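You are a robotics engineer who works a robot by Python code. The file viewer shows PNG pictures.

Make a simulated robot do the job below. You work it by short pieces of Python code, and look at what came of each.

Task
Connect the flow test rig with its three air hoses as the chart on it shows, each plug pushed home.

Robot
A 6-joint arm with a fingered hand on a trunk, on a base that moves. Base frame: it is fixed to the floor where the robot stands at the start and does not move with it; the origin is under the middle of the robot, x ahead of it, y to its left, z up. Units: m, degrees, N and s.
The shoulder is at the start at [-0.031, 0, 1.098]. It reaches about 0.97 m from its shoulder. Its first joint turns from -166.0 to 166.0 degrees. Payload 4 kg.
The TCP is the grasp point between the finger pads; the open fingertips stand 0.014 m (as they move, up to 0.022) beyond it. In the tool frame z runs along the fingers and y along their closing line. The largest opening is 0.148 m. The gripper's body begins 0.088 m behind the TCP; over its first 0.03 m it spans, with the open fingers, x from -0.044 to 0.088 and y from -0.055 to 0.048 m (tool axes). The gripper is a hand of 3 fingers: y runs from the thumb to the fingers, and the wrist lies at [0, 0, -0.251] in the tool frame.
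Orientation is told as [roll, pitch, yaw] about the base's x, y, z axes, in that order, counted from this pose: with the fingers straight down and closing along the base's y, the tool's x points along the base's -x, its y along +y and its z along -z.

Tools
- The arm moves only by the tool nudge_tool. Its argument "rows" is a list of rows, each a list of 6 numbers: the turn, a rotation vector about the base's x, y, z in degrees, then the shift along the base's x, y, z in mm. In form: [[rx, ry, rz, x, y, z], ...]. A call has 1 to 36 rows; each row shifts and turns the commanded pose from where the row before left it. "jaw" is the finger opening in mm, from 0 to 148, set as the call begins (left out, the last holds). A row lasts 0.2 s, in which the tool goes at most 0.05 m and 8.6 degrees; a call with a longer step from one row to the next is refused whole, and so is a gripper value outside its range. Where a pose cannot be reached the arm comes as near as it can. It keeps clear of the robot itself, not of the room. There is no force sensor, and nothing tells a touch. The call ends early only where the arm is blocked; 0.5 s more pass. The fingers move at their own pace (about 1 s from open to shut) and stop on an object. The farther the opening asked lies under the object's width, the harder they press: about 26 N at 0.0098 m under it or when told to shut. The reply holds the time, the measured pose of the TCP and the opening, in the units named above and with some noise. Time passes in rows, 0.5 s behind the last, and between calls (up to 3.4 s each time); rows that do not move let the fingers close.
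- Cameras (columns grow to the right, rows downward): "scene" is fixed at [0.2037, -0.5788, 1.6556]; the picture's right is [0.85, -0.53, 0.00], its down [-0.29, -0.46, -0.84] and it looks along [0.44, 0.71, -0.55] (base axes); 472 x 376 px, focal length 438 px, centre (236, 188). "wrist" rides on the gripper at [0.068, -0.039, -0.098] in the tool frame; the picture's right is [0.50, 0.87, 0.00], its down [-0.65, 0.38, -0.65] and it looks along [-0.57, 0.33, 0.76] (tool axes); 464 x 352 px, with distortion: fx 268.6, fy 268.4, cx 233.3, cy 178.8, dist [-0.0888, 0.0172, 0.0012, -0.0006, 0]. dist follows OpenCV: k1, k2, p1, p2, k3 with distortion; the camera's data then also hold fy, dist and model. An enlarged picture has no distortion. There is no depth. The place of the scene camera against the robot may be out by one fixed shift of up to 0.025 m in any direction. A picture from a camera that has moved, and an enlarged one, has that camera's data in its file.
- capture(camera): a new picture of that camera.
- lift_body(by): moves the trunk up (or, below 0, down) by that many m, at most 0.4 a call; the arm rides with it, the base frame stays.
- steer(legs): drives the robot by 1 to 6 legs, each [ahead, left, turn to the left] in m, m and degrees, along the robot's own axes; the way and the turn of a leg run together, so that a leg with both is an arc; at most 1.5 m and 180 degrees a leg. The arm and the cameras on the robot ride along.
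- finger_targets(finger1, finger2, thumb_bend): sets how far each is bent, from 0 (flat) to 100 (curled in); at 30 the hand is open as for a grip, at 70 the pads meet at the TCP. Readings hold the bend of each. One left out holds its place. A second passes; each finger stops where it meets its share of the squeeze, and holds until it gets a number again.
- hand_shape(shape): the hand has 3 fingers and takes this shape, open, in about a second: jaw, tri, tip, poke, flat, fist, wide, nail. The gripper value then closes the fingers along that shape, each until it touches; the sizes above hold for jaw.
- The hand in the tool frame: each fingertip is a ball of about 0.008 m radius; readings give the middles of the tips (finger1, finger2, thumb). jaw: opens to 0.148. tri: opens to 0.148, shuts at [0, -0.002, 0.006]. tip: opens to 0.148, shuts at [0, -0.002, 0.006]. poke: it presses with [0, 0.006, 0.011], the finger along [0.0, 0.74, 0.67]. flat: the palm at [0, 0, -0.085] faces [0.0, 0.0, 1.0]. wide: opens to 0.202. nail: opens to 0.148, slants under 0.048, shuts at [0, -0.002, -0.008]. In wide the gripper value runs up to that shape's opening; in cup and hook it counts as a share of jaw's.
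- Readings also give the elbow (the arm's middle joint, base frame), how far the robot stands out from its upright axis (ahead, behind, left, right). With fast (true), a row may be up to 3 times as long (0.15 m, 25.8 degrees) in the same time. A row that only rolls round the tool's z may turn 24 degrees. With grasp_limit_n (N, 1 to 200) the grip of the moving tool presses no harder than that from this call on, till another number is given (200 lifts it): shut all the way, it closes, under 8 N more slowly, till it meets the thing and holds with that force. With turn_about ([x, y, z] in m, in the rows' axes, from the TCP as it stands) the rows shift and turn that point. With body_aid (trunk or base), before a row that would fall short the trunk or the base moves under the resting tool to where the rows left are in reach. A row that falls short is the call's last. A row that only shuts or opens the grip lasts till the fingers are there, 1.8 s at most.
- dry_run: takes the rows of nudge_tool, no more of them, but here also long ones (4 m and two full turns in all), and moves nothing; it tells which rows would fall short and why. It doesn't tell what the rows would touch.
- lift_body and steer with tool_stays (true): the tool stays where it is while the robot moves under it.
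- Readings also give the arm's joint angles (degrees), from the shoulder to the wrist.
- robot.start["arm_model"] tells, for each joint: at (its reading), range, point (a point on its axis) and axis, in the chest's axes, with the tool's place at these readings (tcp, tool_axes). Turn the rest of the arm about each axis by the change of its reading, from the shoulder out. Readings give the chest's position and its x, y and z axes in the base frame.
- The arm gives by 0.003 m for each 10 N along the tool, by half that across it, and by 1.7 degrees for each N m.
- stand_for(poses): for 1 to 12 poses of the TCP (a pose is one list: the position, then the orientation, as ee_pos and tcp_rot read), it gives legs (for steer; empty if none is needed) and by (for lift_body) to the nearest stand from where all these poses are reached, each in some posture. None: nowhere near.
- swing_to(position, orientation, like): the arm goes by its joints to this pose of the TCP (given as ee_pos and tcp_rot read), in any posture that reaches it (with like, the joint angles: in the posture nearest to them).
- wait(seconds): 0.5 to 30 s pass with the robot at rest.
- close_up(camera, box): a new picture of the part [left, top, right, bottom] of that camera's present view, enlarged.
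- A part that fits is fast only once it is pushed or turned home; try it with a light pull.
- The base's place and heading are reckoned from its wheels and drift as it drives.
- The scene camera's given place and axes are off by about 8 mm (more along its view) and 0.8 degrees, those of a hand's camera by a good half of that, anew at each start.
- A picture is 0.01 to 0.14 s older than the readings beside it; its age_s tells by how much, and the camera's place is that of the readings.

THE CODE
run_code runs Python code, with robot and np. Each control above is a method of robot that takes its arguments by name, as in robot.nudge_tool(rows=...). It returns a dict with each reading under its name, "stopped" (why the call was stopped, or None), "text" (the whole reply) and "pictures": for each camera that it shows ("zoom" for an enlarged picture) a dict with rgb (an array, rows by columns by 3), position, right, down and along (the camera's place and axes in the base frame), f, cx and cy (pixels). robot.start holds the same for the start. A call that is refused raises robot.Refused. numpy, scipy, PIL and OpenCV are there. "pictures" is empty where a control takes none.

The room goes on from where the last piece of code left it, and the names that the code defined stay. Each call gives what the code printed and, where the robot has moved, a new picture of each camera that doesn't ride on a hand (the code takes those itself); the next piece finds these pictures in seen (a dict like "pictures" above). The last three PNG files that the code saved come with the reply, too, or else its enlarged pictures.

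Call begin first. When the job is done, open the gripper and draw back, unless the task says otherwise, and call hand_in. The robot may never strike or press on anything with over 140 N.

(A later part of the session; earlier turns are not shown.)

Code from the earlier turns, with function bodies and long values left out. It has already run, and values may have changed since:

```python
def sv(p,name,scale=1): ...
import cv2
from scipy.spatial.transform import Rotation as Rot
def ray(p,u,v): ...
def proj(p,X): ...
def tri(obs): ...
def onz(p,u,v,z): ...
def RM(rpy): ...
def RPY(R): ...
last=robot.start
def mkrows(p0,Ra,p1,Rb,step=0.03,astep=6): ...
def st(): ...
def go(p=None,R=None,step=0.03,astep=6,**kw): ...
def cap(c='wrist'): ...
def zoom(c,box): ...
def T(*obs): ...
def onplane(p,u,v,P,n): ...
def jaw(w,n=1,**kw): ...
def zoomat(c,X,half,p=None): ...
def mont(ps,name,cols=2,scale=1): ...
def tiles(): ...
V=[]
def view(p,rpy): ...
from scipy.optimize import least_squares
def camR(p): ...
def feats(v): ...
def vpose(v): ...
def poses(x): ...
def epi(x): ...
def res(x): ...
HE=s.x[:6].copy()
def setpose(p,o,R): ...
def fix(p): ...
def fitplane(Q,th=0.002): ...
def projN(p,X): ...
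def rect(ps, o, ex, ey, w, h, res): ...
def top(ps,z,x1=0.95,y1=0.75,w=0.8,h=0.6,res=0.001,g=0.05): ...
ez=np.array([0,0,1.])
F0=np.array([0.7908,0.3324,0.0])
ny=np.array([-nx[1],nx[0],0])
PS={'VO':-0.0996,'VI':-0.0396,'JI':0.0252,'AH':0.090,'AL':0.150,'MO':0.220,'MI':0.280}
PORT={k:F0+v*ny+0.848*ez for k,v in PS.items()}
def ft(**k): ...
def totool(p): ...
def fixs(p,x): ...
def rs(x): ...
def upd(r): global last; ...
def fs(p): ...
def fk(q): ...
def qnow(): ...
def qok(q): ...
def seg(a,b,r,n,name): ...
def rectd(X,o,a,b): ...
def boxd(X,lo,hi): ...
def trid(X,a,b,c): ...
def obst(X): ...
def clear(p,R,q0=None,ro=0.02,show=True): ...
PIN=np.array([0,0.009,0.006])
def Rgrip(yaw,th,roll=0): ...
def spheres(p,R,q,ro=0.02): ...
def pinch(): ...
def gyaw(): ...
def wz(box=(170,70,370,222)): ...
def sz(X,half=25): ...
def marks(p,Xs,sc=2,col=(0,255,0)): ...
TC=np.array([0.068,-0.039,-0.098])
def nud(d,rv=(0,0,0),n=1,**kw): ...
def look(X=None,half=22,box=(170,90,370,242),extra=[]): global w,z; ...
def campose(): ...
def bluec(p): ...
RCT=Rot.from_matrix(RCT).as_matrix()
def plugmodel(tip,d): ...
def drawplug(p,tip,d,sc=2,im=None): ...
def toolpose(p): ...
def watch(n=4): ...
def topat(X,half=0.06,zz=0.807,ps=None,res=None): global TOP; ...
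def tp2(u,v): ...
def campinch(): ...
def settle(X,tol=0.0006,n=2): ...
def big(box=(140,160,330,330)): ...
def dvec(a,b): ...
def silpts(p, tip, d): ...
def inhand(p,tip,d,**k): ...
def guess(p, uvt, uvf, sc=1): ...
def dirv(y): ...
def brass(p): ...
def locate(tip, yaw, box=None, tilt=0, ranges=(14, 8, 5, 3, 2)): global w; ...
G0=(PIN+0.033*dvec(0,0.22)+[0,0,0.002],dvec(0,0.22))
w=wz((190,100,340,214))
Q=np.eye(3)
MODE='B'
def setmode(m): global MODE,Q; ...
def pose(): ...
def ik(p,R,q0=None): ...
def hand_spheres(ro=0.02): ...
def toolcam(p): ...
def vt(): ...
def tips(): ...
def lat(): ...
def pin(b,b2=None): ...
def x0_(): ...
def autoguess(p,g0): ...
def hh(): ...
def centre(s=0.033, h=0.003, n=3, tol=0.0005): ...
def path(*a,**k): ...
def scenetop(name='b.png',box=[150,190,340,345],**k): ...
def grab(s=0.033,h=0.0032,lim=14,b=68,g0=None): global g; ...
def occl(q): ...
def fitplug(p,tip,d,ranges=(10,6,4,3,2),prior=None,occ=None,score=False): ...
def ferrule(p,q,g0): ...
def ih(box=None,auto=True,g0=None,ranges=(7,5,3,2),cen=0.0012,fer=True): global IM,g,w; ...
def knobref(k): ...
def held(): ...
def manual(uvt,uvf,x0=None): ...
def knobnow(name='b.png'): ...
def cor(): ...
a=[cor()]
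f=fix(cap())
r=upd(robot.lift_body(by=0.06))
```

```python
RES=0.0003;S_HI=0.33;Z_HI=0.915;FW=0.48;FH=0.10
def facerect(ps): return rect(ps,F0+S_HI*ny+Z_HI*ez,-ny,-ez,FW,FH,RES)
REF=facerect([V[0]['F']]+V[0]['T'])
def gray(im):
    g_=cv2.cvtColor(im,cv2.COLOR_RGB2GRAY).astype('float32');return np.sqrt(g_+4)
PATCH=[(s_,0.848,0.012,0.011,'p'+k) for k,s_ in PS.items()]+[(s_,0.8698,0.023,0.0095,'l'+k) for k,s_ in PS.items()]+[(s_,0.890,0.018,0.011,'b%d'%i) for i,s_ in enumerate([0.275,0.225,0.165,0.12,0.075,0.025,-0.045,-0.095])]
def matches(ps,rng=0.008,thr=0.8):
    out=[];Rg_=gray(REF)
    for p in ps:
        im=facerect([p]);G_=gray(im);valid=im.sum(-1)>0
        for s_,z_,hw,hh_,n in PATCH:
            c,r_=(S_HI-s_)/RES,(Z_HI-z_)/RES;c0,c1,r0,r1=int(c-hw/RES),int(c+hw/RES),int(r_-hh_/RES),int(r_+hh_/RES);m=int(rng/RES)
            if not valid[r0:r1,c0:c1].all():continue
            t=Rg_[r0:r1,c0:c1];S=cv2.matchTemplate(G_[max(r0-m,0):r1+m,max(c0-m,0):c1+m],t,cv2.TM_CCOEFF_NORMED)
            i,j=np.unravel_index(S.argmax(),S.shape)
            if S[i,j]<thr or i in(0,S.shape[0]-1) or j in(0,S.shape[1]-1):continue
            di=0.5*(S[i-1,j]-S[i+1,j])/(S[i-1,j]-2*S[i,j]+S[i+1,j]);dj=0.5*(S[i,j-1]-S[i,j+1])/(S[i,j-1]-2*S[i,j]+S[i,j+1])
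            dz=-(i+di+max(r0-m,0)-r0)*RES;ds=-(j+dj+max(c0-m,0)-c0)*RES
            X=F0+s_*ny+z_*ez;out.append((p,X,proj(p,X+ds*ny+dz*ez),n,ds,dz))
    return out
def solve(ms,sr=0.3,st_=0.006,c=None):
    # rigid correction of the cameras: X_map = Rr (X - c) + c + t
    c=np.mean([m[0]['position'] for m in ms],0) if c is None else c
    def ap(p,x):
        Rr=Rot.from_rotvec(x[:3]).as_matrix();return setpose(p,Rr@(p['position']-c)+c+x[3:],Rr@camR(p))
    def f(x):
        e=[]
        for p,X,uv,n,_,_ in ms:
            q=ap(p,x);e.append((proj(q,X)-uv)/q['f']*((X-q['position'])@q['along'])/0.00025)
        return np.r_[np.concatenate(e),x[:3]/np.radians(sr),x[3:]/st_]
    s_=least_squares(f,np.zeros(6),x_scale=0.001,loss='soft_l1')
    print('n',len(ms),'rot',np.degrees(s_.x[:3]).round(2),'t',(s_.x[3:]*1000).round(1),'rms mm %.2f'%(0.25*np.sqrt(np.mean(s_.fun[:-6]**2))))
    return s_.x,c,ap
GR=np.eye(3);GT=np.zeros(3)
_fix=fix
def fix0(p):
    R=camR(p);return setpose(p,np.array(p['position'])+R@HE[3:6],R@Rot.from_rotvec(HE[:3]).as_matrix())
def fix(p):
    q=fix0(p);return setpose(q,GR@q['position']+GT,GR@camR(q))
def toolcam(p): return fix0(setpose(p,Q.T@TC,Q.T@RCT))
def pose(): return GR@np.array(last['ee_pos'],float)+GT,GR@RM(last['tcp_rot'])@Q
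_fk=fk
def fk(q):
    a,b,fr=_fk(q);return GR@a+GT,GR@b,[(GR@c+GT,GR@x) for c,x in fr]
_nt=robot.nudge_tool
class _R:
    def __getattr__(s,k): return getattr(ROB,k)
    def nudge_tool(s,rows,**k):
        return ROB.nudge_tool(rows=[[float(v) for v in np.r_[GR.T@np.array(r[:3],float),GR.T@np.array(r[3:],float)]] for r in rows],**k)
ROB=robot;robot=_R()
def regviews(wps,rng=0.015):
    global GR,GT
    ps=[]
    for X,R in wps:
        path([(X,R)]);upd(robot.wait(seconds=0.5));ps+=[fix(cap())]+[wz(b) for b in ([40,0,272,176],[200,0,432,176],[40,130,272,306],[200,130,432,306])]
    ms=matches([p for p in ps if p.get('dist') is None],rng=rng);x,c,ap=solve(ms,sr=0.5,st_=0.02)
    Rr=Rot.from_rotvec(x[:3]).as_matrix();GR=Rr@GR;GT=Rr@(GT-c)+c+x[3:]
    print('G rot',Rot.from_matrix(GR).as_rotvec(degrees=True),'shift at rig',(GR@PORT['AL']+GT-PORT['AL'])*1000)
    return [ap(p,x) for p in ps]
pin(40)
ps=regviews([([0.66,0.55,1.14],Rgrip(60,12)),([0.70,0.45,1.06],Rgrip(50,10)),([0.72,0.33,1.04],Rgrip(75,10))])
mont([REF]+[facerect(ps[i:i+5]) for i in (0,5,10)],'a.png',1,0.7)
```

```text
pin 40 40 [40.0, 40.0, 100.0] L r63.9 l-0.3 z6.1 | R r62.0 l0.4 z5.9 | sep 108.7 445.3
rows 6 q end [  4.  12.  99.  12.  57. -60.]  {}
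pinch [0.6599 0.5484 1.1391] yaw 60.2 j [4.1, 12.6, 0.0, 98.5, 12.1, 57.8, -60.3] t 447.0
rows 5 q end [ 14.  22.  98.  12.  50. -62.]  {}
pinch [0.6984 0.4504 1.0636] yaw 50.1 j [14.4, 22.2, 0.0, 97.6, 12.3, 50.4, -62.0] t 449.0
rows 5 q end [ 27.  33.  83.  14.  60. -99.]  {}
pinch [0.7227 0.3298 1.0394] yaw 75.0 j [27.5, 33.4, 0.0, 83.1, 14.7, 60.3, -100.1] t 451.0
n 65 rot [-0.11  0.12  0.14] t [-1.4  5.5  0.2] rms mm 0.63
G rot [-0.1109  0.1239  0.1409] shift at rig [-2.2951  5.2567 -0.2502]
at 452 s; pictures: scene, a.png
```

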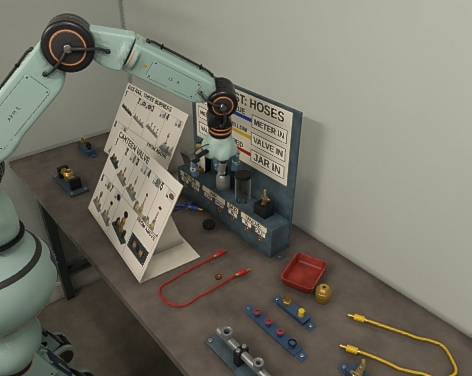

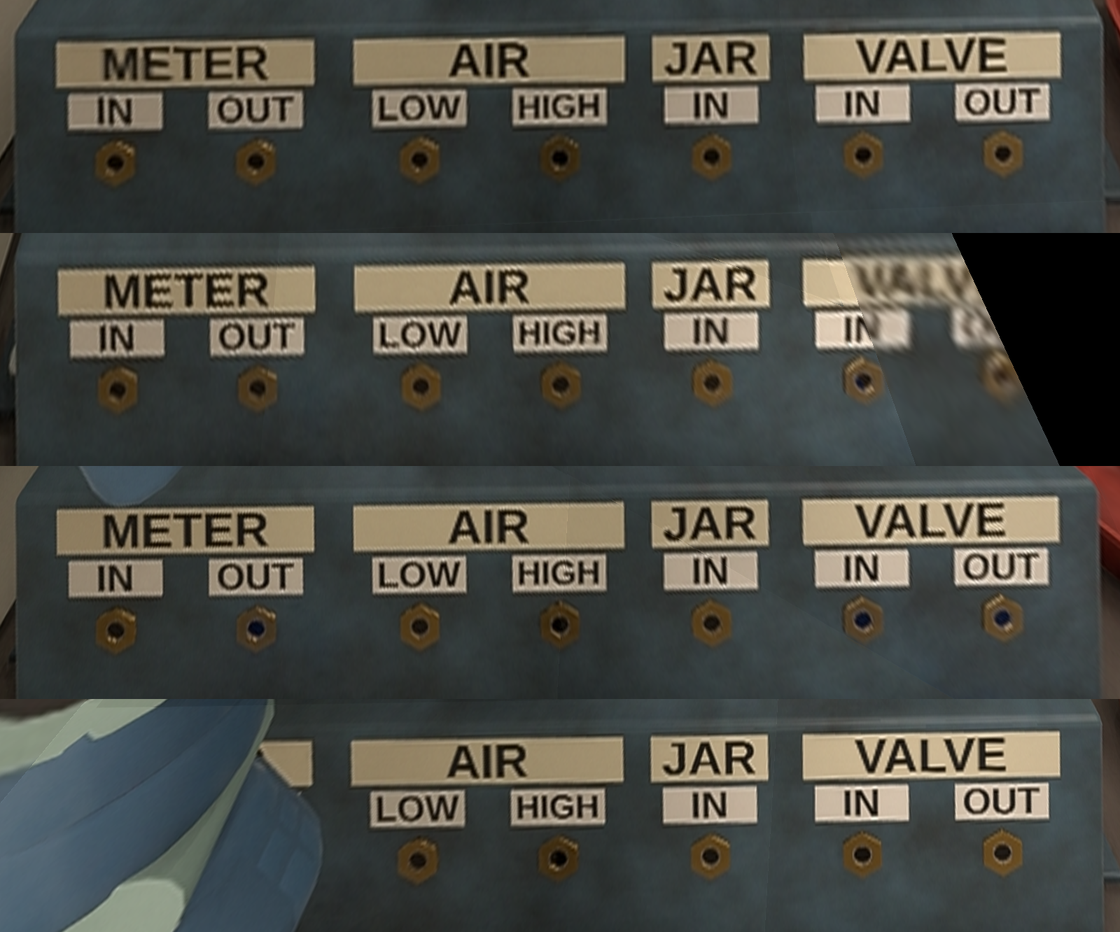

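```python
import time, inspect
st()
```

```text
pos [0.7186, 0.3198, 1.0439] rot [10.3, -0.2, -15.1] w 0.0581 j [27.4, 33.3, 0.0, 83.2, 14.6, 60.1, -99.9] elb [0.4051, 0.3781, 1.4357] t 451.5
at 452 s; pictures: none, as the robot has not moved
```

```python
import dis
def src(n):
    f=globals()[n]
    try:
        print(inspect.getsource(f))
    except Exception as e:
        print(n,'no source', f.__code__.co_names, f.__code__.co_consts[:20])
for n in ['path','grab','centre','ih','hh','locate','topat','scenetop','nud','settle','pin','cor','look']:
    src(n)
print(PIN,G0,MODE)
```

```text
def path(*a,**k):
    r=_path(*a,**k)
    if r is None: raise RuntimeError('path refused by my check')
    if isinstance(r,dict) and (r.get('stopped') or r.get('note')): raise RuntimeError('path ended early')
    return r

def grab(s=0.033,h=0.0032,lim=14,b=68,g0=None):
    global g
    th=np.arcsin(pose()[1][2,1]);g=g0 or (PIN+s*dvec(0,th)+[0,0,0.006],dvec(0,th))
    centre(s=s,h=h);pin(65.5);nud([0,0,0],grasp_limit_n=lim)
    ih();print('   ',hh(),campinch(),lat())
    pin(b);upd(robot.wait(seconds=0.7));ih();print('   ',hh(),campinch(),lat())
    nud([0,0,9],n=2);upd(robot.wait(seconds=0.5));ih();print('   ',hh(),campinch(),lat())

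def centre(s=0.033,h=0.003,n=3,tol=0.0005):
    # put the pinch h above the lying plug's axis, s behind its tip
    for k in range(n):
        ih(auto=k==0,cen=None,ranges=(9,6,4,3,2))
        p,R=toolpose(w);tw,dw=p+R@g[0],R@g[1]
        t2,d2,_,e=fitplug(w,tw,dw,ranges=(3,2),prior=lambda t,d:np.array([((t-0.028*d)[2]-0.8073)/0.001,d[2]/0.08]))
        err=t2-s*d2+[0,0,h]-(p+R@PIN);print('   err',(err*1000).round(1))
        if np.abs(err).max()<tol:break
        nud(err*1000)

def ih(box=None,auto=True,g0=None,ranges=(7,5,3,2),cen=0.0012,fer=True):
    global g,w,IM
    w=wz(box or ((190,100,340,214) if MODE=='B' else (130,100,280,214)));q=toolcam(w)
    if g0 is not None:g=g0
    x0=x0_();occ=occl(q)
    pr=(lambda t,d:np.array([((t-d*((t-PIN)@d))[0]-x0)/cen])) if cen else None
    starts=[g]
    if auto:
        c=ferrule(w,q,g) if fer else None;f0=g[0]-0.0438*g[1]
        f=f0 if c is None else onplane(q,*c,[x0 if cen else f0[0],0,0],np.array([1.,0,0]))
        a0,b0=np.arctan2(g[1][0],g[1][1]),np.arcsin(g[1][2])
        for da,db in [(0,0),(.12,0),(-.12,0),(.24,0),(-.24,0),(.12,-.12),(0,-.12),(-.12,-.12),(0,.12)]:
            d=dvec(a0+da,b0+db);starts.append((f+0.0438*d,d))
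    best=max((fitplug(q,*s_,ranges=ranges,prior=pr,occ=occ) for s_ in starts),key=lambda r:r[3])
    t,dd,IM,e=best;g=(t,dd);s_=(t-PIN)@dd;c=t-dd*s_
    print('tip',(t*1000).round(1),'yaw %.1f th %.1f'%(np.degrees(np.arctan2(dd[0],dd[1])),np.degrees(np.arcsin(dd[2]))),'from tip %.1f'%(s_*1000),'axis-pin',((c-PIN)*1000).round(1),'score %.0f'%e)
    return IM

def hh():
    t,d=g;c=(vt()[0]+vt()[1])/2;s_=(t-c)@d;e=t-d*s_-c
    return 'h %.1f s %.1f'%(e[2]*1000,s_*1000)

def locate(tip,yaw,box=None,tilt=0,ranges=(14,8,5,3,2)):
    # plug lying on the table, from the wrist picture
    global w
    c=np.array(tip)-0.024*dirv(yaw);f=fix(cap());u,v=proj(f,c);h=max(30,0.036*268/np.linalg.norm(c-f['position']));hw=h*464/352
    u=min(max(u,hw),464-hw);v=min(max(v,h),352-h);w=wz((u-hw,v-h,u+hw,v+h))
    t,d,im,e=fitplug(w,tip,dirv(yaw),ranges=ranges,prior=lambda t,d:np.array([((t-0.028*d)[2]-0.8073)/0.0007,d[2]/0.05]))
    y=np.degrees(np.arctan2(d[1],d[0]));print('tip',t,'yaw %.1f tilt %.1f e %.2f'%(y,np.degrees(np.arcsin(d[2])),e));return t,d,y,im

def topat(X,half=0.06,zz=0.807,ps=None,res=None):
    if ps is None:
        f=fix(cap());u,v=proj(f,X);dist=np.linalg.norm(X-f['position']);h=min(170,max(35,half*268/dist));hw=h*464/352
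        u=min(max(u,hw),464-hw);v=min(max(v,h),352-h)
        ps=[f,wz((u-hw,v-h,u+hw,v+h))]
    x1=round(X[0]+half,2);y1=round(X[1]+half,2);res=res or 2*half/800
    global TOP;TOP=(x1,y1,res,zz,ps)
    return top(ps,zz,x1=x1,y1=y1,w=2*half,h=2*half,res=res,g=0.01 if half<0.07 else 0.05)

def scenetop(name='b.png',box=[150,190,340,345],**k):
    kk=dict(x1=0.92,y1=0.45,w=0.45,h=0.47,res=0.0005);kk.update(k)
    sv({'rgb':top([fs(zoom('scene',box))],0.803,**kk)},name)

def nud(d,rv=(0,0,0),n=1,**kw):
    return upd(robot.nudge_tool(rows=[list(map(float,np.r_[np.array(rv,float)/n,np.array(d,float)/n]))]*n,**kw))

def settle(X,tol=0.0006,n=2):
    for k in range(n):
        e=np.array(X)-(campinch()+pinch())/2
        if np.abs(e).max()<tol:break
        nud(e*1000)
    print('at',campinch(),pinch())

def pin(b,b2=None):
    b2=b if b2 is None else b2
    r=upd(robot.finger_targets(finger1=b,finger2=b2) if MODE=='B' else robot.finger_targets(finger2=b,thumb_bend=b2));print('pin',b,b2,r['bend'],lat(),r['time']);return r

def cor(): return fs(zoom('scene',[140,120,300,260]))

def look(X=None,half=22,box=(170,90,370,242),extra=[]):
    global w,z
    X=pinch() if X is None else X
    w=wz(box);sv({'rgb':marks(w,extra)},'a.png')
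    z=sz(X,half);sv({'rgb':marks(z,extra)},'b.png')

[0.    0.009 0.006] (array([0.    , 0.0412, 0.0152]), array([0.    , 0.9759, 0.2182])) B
at 452 s; pictures: none, as the robot has not moved
```

```python
p=cap('scene'); sv(p,'a.png',2)
q=cap('wrist'); sv(q,'c.png',2)
scenetop()
```

```text
at 452 s; pictures: a.png, c.png, b.png
```

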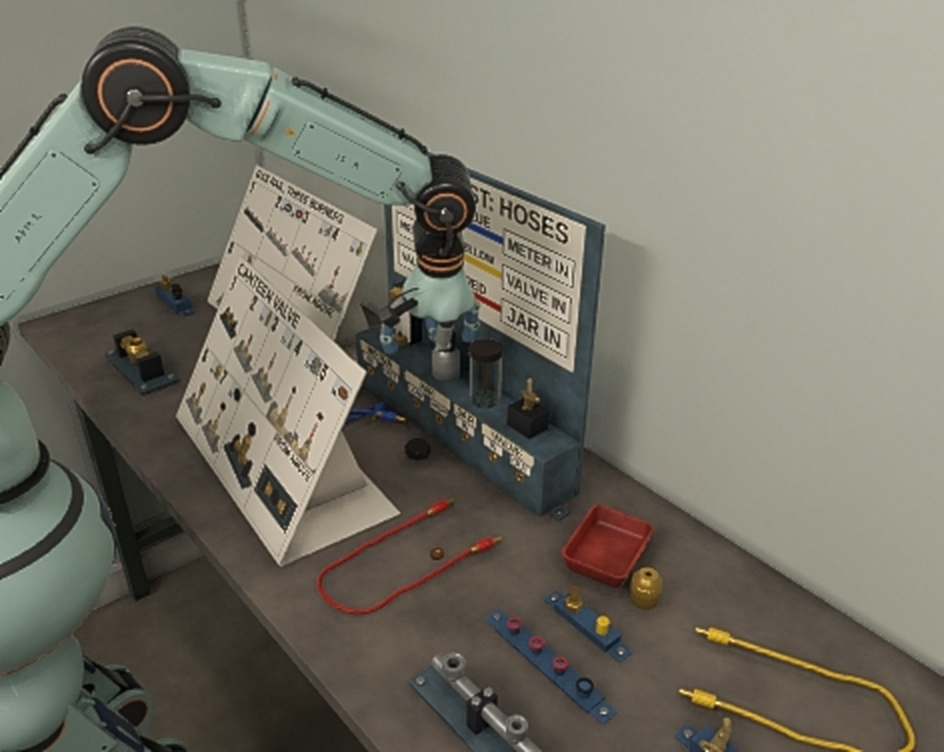

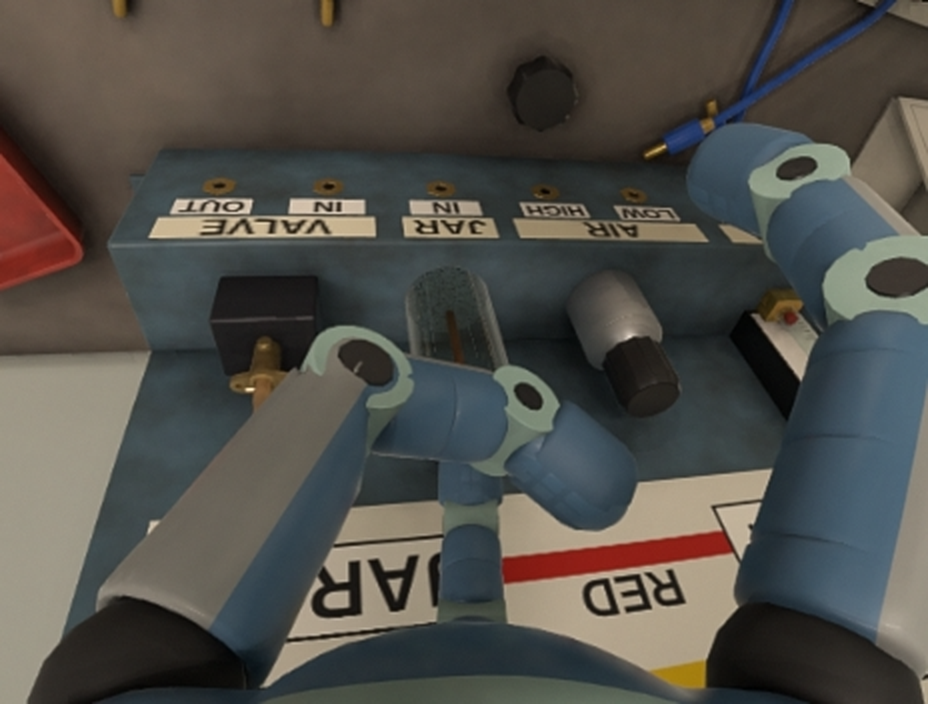

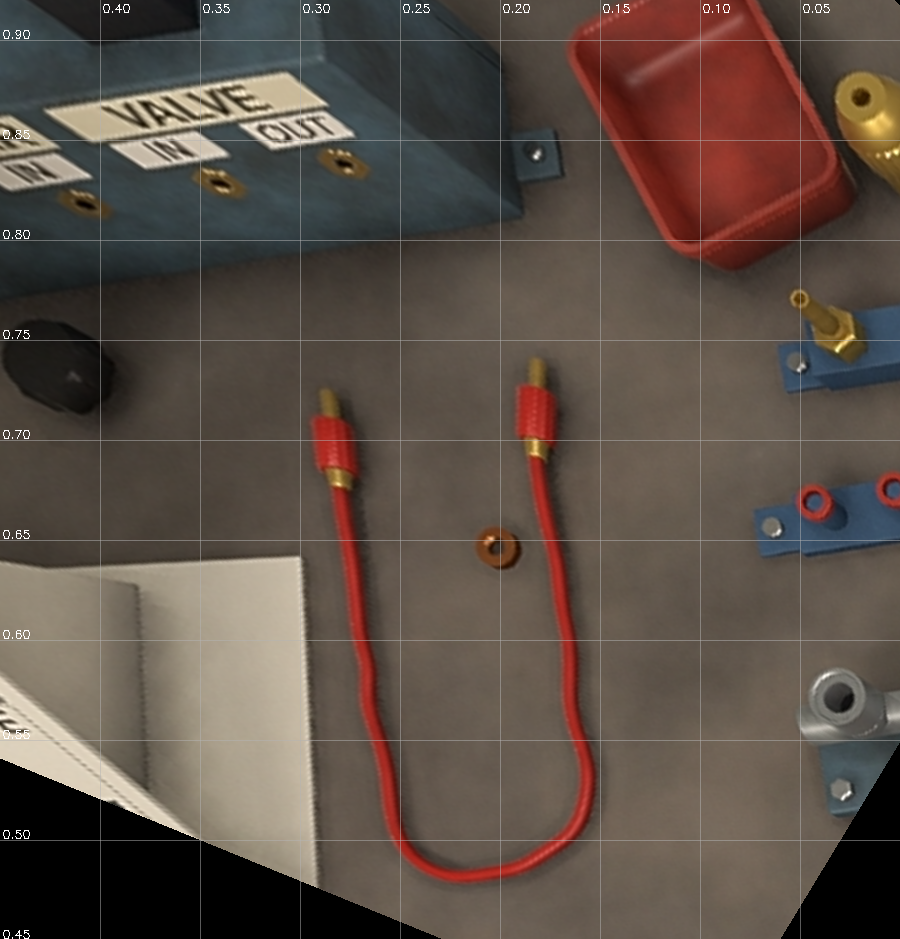

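```python
tipRR=np.array([0.738,0.182,0.807]);yw=4
X=tipRR-0.033*dirv(yw)
path([([0.72,0.25,1.04],Rgrip(30,10)),([0.71,0.19,0.98],Rgrip(yw,20)),([X[0],X[1],0.87],Rgrip(yw,20))])
pin(64.5)
t,d,yw,im=locate(tipRR,yw)
sv({'rgb':im},'a.png');sv(cap(),'b.png',2)
```

```text
rows 17 q end [ 41.  46.  97.  42.  22. -73.]  {'card': (18, 'cam')}
pinch [0.7051 0.1793 0.8684] yaw 4.0 j [40.9, 46.0, 0.0, 96.9, 41.7, 21.6, -71.9] t 455.4
pin 64.5 64.5 [55.0, 56.0, 100.0] L r35.2 l0.1 z7.8 | R r33.5 l0.5 z8.5 | sep 59.2 456.7
tip [0.735 0.181 0.808] yaw -1.4 tilt -1.4 e 52.65
at 457 s; pictures: scene, a.png, b.png
```

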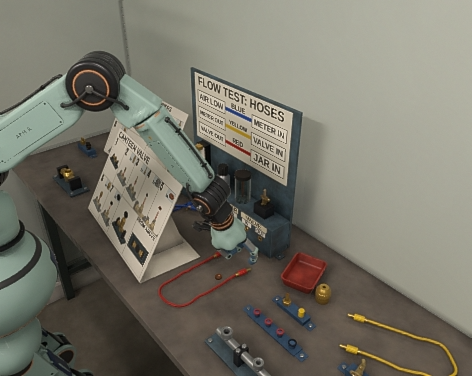

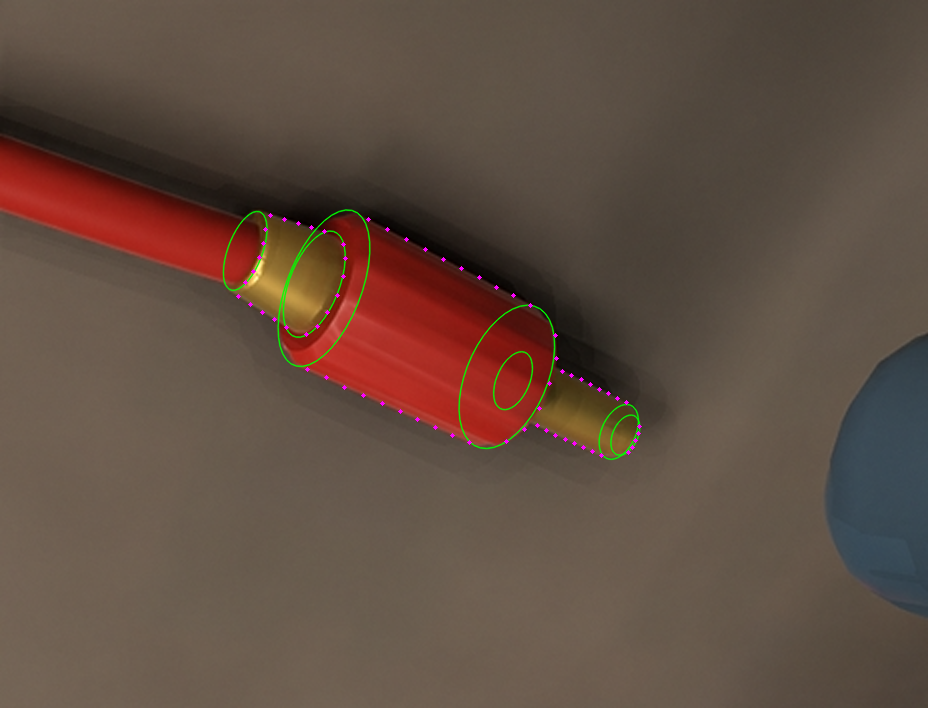

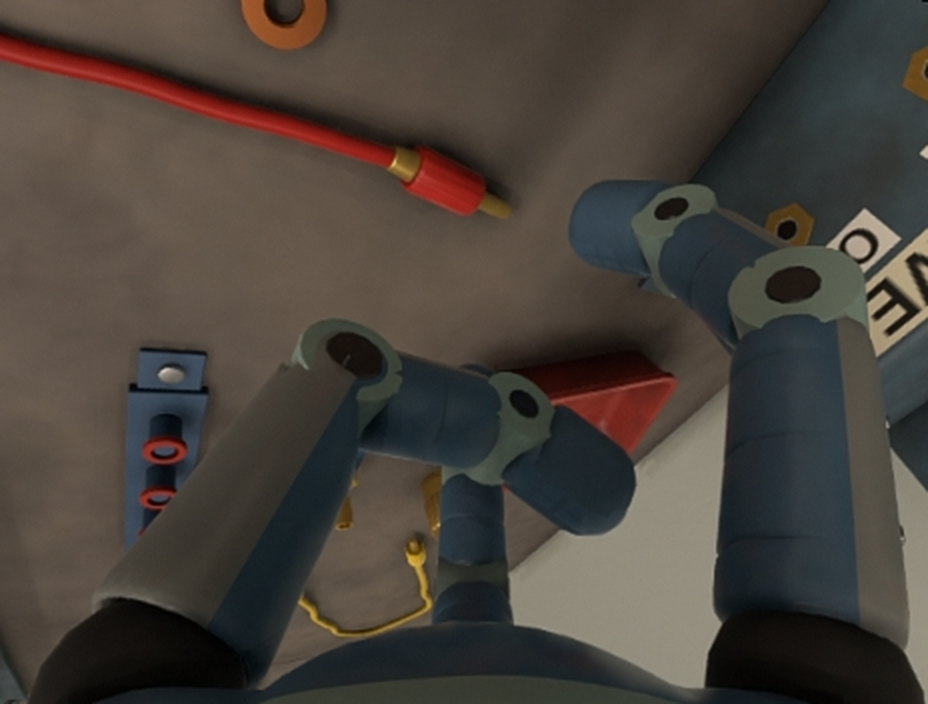

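```python
pin(64.5)
X=t-0.033*d
path([([X[0],X[1],0.835],Rgrip(1,20))])
t,d,yw,im=locate(t,yw,ranges=(8,5,3,2))
X=t-0.033*d
path([([X[0],X[1],0.816],Rgrip(yw+2,20))],step=0.01)
print(campinch(),lat())
th=np.radians(20);g=(PIN+0.033*dvec(0,th)+[0,0,0.009],dvec(0,th))
sv({'rgb':ih(cen=None,ranges=(9,6,4,3,2))},'a.png');print(hh())
```

```text
pin 64.5 64.5 [64.0, 64.0, 100.0] L r18.9 l-0.1 z6.5 | R r20.2 l0.8 z5.8 | sep 33.4 457.7
rows 2 q end [ 40.  49.  98.  49.  18. -77.]  {'table': (28, 'tip')}
pinch [0.702  0.1816 0.836 ] yaw 0.9 j [40.3, 49.3, 0.0, 97.6, 48.3, 17.7, -75.6] t 458.5
tip [0.7367 0.1797 0.8046] yaw -0.2 tilt -0.4 e 31.89
rows 3 q end [ 40.  52.  96.  52.  17. -80.]  {'table': (9, 'tip')}
pinch [0.704  0.1801 0.8159] yaw 1.3 j [40.5, 52.2, 0.0, 96.3, 54.8, 17.0, -82.7] t 459.6
[0.7029 0.1803 0.8147] L r18.9 l-0.1 z6.5 | R r20.2 l0.8 z5.8 | sep 33.4
tip [-1.5 36.4 26.1] yaw -2.3 th 20.3 from tip 32.7 axis-pin [-0.3 -3.2  8.7] score 36
h 9.0 s 31.5
at 460 s; pictures: scene, a.png
```

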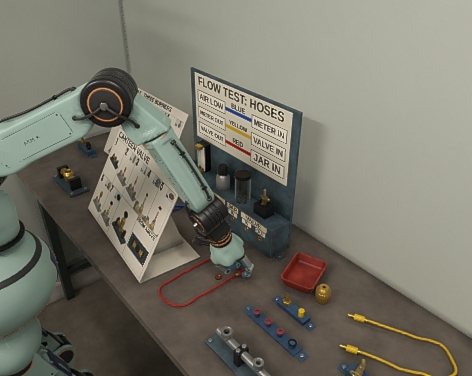

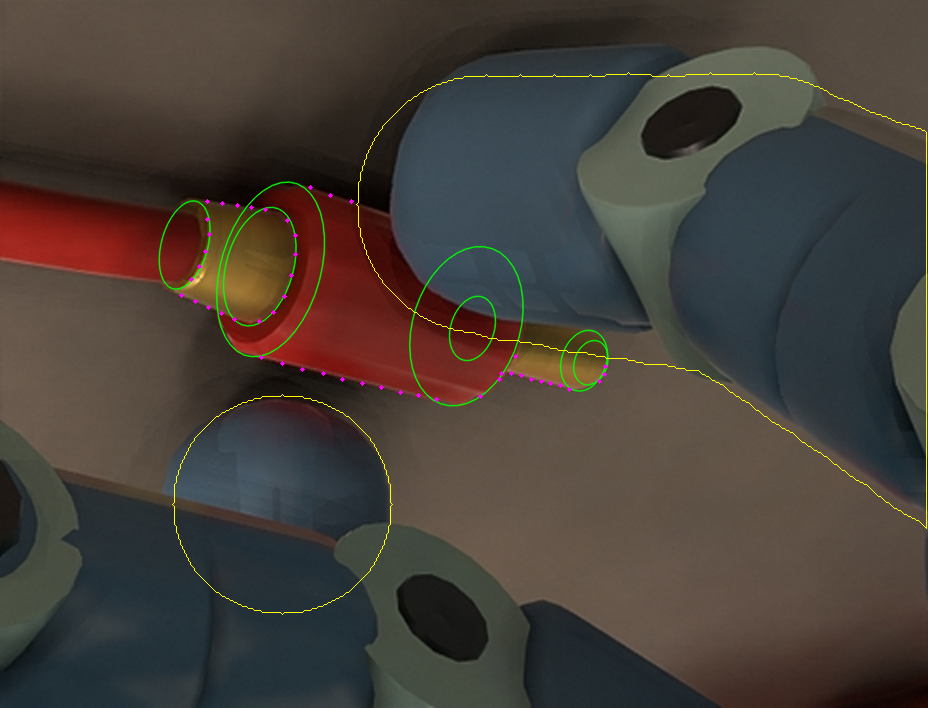

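```python
grab(g0=g)
sv({'rgb':IM},'a.png');sv(sz(pinch(),25),'b.png',2)
```

```text
tip [-1.5 36.4 26.1] yaw -2.3 th 20.3 from tip 32.7 axis-pin [-0.3 -3.2  8.7] score 37
   err [-0.4 -0.2 -6. ]
tip [ 2.1 36.9 21.7] yaw 0.1 th 21.1 from tip 31.7 axis-pin [ 2.  -1.7  4.3] score 12
   err [-1.5  2.3 -0.9]
tip [ 1.4 38.8 21.5] yaw 0.8 th 20.5 from tip 33.3 axis-pin [ 1.  -1.4  3.8] score 12
   err [-0.1  1.3 -0.3]
pin 65.5 65.5 [66.0, 65.0, 100.0] L r15.0 l0.2 z6.5 | R r16.0 l-0.0 z5.7 | sep 27.0 462.6
tip [ 2.5 38.8 22.7] yaw 8.0 th 19.4 from tip 33.7 axis-pin [-1.9 -1.7  5.5] score 29
    h 4.6 s 35.0 [0.7022 0.1812 0.8119] L r15.0 l0.2 z6.5 | R r16.1 l-0.3 z6.5 | sep 27.2
pin 68 68 [67.0, 65.0, 100.0] L r12.8 l-1.2 z7.2 | R r17.3 l-0.4 z6.7 | sep 25.7 464.0
tip [ 1.2 38.7 23.1] yaw 7.4 th 19.7 from tip 33.6 axis-pin [-2.9 -1.7  5.8] score 27
    h 4.5 s 34.7 [0.7016 0.1827 0.8115] L r12.8 l-1.2 z7.2 | R r17.3 l-0.4 z6.7 | sep 25.7
tip [ 0.6 37.  26.8] yaw 5.9 th 19.8 from tip 33.4 axis-pin [-2.6 -3.2  9.6] score 20
    h 8.2 s 35.6 [0.7013 0.1835 0.8158] L r11.4 l0.0 z6.9 | R r17.0 l-1.0 z6.4 | sep 25.2
at 466 s; pictures: scene, a.png, b.png
```

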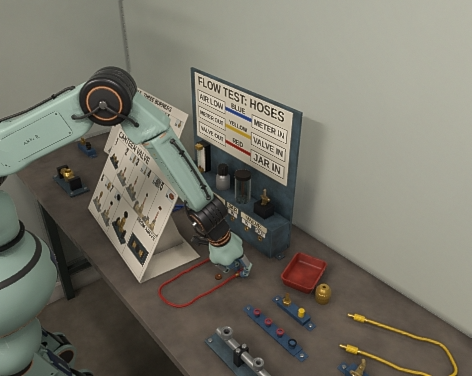

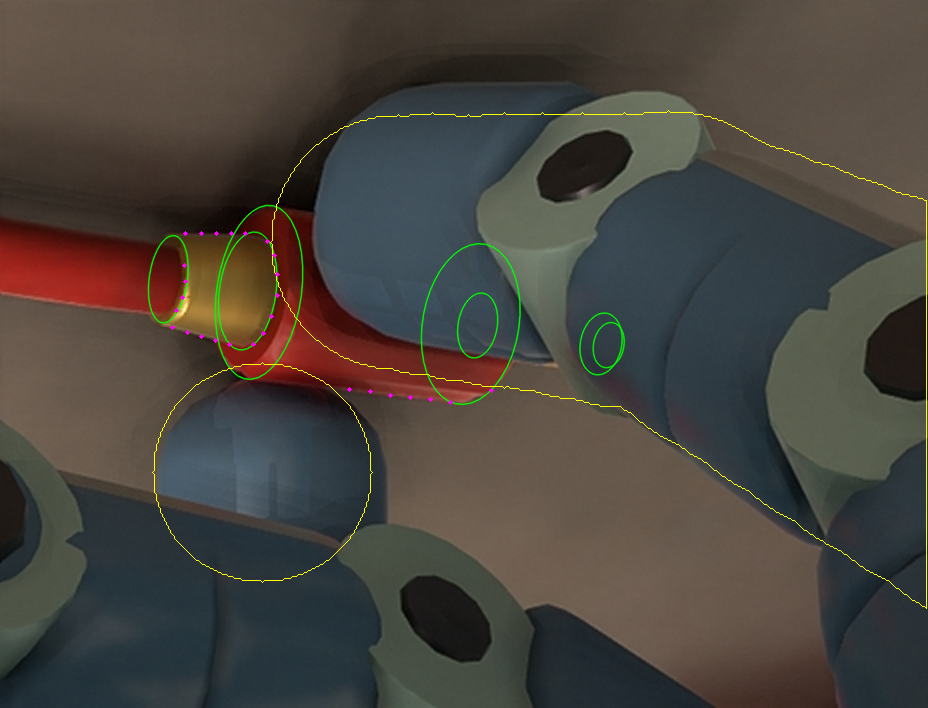

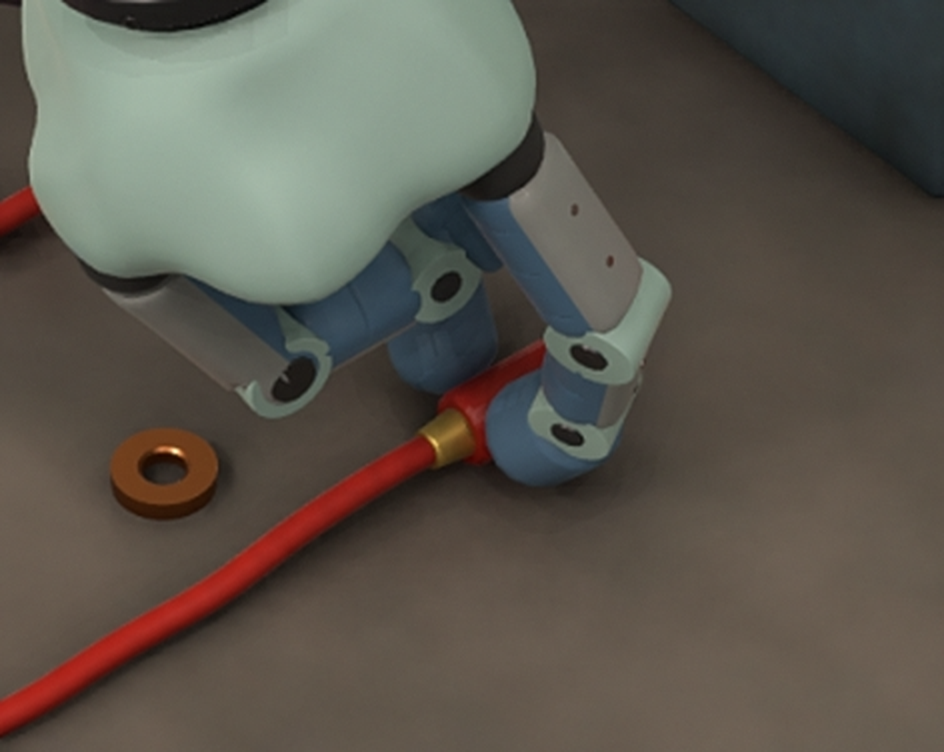

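```python
nud([0,0,12],n=3);watch(1)
sv({'rgb':ih()},'a.png');print(hh(),campinch());sv(sz(pinch(),25),'b.png',2)
```

```text
467.6 L r11.4 l0.0 z6.9 | R r17.0 l-1.0 z6.4 | sep 25.2 [67.0, 65.0, 100.0]
tip [ 2.  33.3 37.3] yaw 8.6 th 17.0 from tip 32.4 axis-pin [-2.7 -6.3 21.8] score 21
h 20.4 s 34.8 [0.7032 0.1829 0.8299]
at 468 s; pictures: scene, a.png, b.png
```

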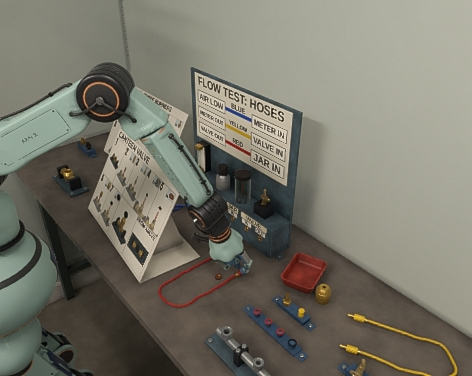

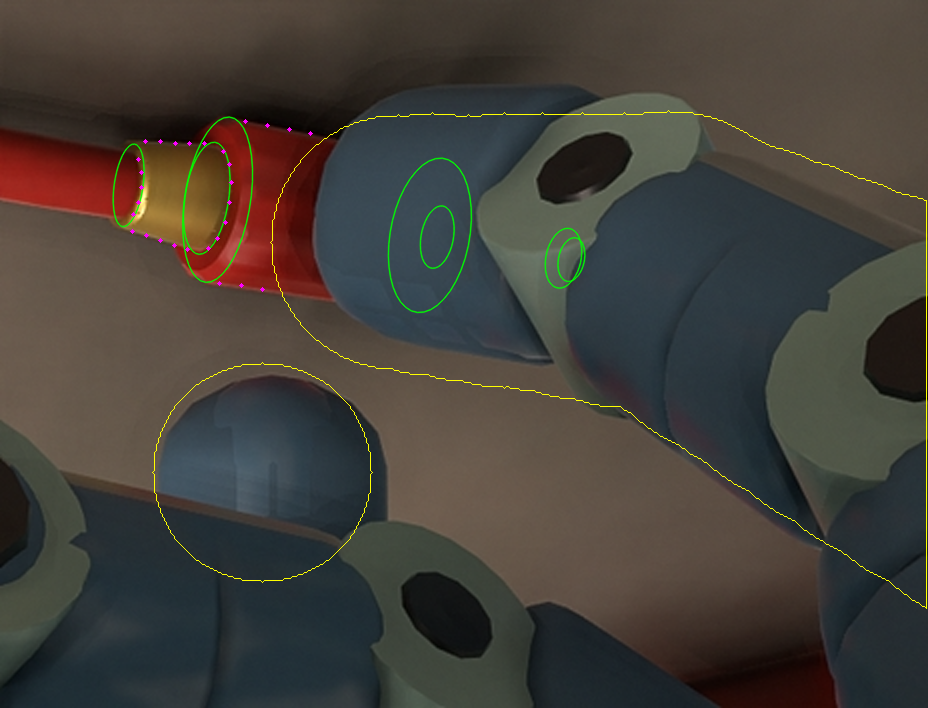

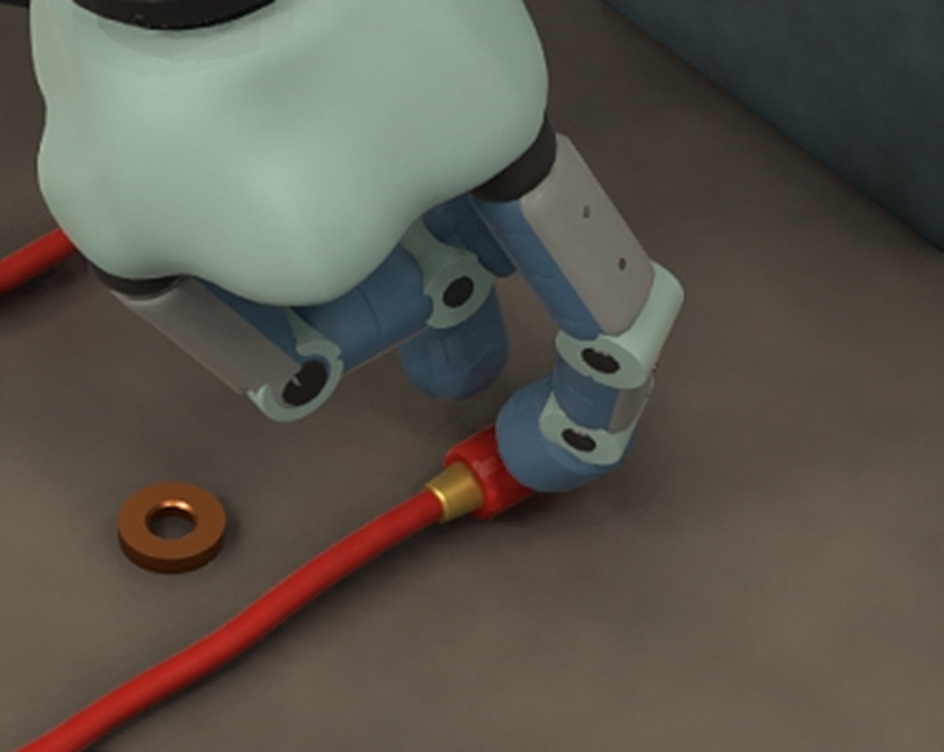

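```python
def pavg(n=6):
    return np.mean([campinch() for _ in range(n)],0)
def fing(b,n=3):
    for k in range(n):
        r=pin(b)
        if max(abs(r['bend'][0]-b),abs(r['bend'][1]-b))<1.1:break
fing(62)
path([([0.702,0.181,0.85],Rgrip(6,11))])
t,d,yw,im=locate([0.735,0.185,0.807],7)
sv({'rgb':im},'a.png')
A=np.array([campinch() for _ in range(8)]);print(A.mean(0),A.std(0)*1000,last['time'])
```

```text
pin 62 62 [62.0, 62.0, 100.0] L r21.9 l0.3 z6.1 | R r23.1 l-0.3 z6.6 | sep 39.3 468.5
rows 2 q end [ 39.  50.  90.  20.  29. -51.]  {'table': (32, 'tip')}
pinch [0.7029 0.1818 0.8513] yaw 6.0 j [39.0, 49.9, 0.0, 89.2, 19.7, 29.4, -51.2] t 469.4
tip [0.7333 0.1858 0.8075] yaw 8.2 tilt 0.7 e 34.42
[0.7026 0.1809 0.8489] [0. 0. 0.] 469.4
at 469 s; pictures: scene, a.png
```

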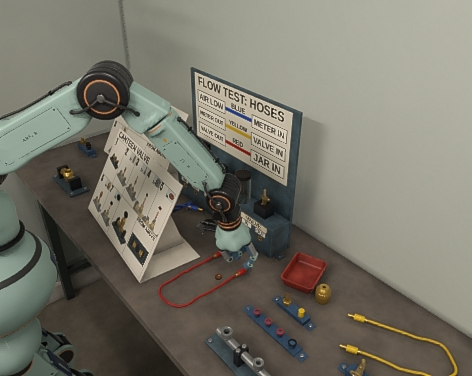

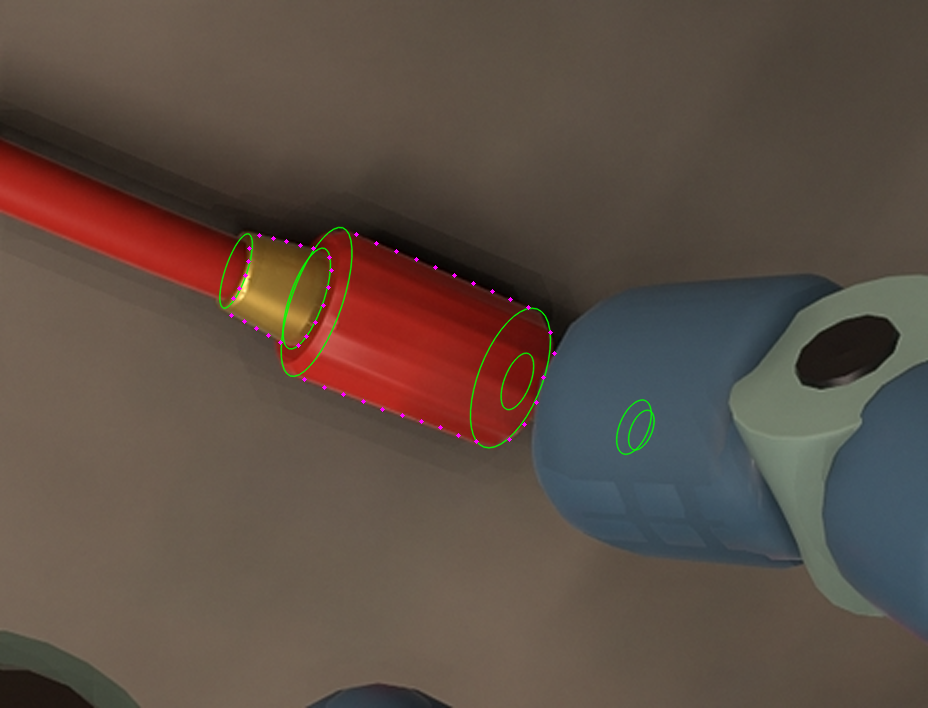

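```python
BOX=(190,100,340,214)
def track(w0,w1,uv,hw=28,m=40):
    a=gray(np.asarray(w0['rgb']));b=gray(np.asarray(w1['rgb']));u,v=int(round(uv[0])),int(round(uv[1]))
    T=a[v-hw:v+hw,u-hw:u+hw];v0,u0=max(v-hw-m,0),max(u-hw-m,0)
    S=cv2.matchTemplate(b[v0:v+hw+m,u0:u+hw+m],T,cv2.TM_CCOEFF_NORMED);i,j=np.unravel_index(S.argmax(),S.shape)
    i=min(max(i,1),S.shape[0]-2);j=min(max(j,1),S.shape[1]-2)
    di=0.5*(S[i-1,j]-S[i+1,j])/(S[i-1,j]-2*S[i,j]+S[i+1,j]);dj=0.5*(S[i,j-1]-S[i,j+1])/(S[i,j-1]-2*S[i,j]+S[i,j+1])
    return np.array([u0+j+dj-(u-hw),v0+i+di-(v-hw)]),S[i,j]
def touch(Xf,n=9,dz=1.0):
    # step down till the thing at Xf stops moving in the wrist picture; gives the mm gone past the first touch
    w0=wz(BOX);uv=proj(w0,Xf);lost=0
    for k in range(n):
        ex=proj(w0,Xf+[0,0,dz/1000])-proj(w0,Xf)
        nud([0,0,-dz]);w1=wz(BOX);dl,sc=track(w0,w1,uv);f_=dl@ex/(ex@ex)
        print('  step',k,'moved %.2f'%(f_*dz),'side %.2f'%(np.cross(ex,dl)/(ex@ex)),'sc %.2f'%sc,toolpose(w1)[0]+toolpose(w1)[1]@PIN)
        uv=uv+dl;w0=w1;lost+=(1-f_)*dz
        if f_<0.4:break
    return lost
fing(63)
X=t-0.033*d
path([([X[0],X[1],0.817],Rgrip(yw+1,11))],step=0.012)
th=np.radians(11);g=(PIN+0.033*dvec(0,th)+[0,0,0.009],dvec(0,th))
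centre(h=0.0075,n=2)
p,R=toolpose(w);Xf=p+R@(g[0]-0.044*g[1])
lost=touch(Xf);print(lost)
sv({'rgb':ih(cen=None)},'a.png');print(hh(),lat())
```

```text
pin 63 63 [63.0, 63.0, 100.0] L r20.3 l0.3 z5.5 | R r20.4 l-0.3 z5.6 | sep 35.5 470.2
rows 3 q end [ 39.  54.  88.  22.  27. -57.]  {'table': (10, 'tip')}
pinch [0.7011 0.1801 0.8163] yaw 8.7 j [39.2, 53.9, 0.0, 88.0, 22.2, 27.4, -56.8] t 471.2
tip [ 0.7 40.1 20.2] yaw -1.4 th 11.4 from tip 33.2 axis-pin [ 1.5 -1.5  7.6] score 40
   err [-0.   1.6 -0.2]
tip [-1.2 38.7 19.6] yaw -2.6 th 12.3 from tip 31.9 axis-pin [ 0.2 -1.5  6.8] score 41
   err [-0.2 -0.7 -0.7]
  step 0 moved 1.30 side -0.19 sc 0.99 [0.7006 0.1809 0.8139]
  step 1 moved 1.01 side -0.04 sc 0.99 [0.7008 0.1811 0.8138]
  step 2 moved 0.98 side -0.01 sc 0.99 [0.702  0.1813 0.8132]
  step 3 moved 0.92 side 0.04 sc 0.99 [0.7013 0.1817 0.8109]
  step 4 moved 0.88 side 0.01 sc 0.97 [0.7016 0.1808 0.8091]
  step 5 moved 0.16 side 0.05 sc 0.99 [0.7018 0.1807 0.8086]
0.7402609849768901
tip [-0.4 41.  15.1] yaw -1.9 th 11.6 from tip 33.2 axis-pin [ 0.7 -0.5  2.4] score 40
h 3.0 s 32.4 L r20.3 l0.3 z5.5 | R r20.4 l-0.3 z5.6 | sep 35.5
at 475 s; pictures: scene, a.png
```

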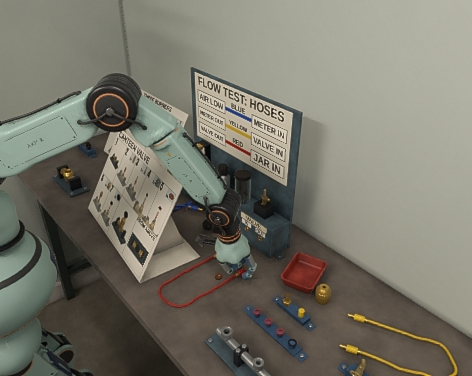

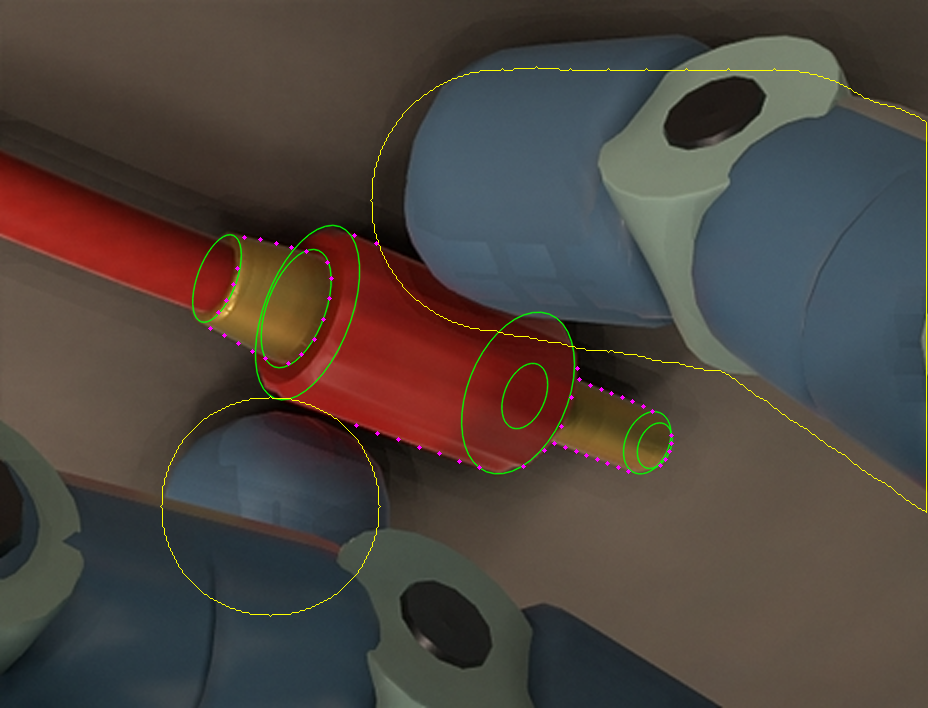

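```python
nud([0,0.4,1.8],grasp_limit_n=14)
pin(65.5);ih();print('   ',hh())
pin(68);watch(1);ih();print('   ',hh());I1=IM
nud([0,0,10],n=3);watch(1);ih();print('   ',hh(),campinch())
mont([I1,IM],'a.png',scale=0.8)
```

```text
pin 65.5 65.5 [65.0, 65.0, 100.0] L r17.2 l-0.6 z6.1 | R r16.8 l-0.8 z5.5 | sep 29.5 476.1
tip [-1.  40.6 15.8] yaw -2.3 th 11.7 from tip 32.9 axis-pin [ 0.3 -0.6  3.1] score 36
    h 3.2 s 33.6
pin 68 68 [65.0, 67.0, 100.0] L r16.0 l1.3 z8.5 | R r11.9 l-0.0 z7.0 | sep 24.9 477.2
   477.8 L r15.1 l0.4 z8.2 | R r13.5 l-1.9 z6.4 | sep 26.1 [65.0, 67.0, 100.0]
tip [-1.7 38.5 17. ] yaw -5.5 th 11.8 from tip 31.2 axis-pin [ 1.2 -0.8  4.6] score 34
    h 2.8 s 33.7
   479.3 L r14.1 l0.9 z7.9 | R r13.2 l-2.5 z6.0 | sep 25.5 [66.0, 67.0, 100.0]
tip [-4.  38.4 18. ] yaw -7.1 th 10.4 from tip 31.4 axis-pin [-0.2 -1.2  6.4] score 30
    h 4.8 s 34.7 [0.7012 0.1812 0.8213]
at 479 s; pictures: scene, a.png
```

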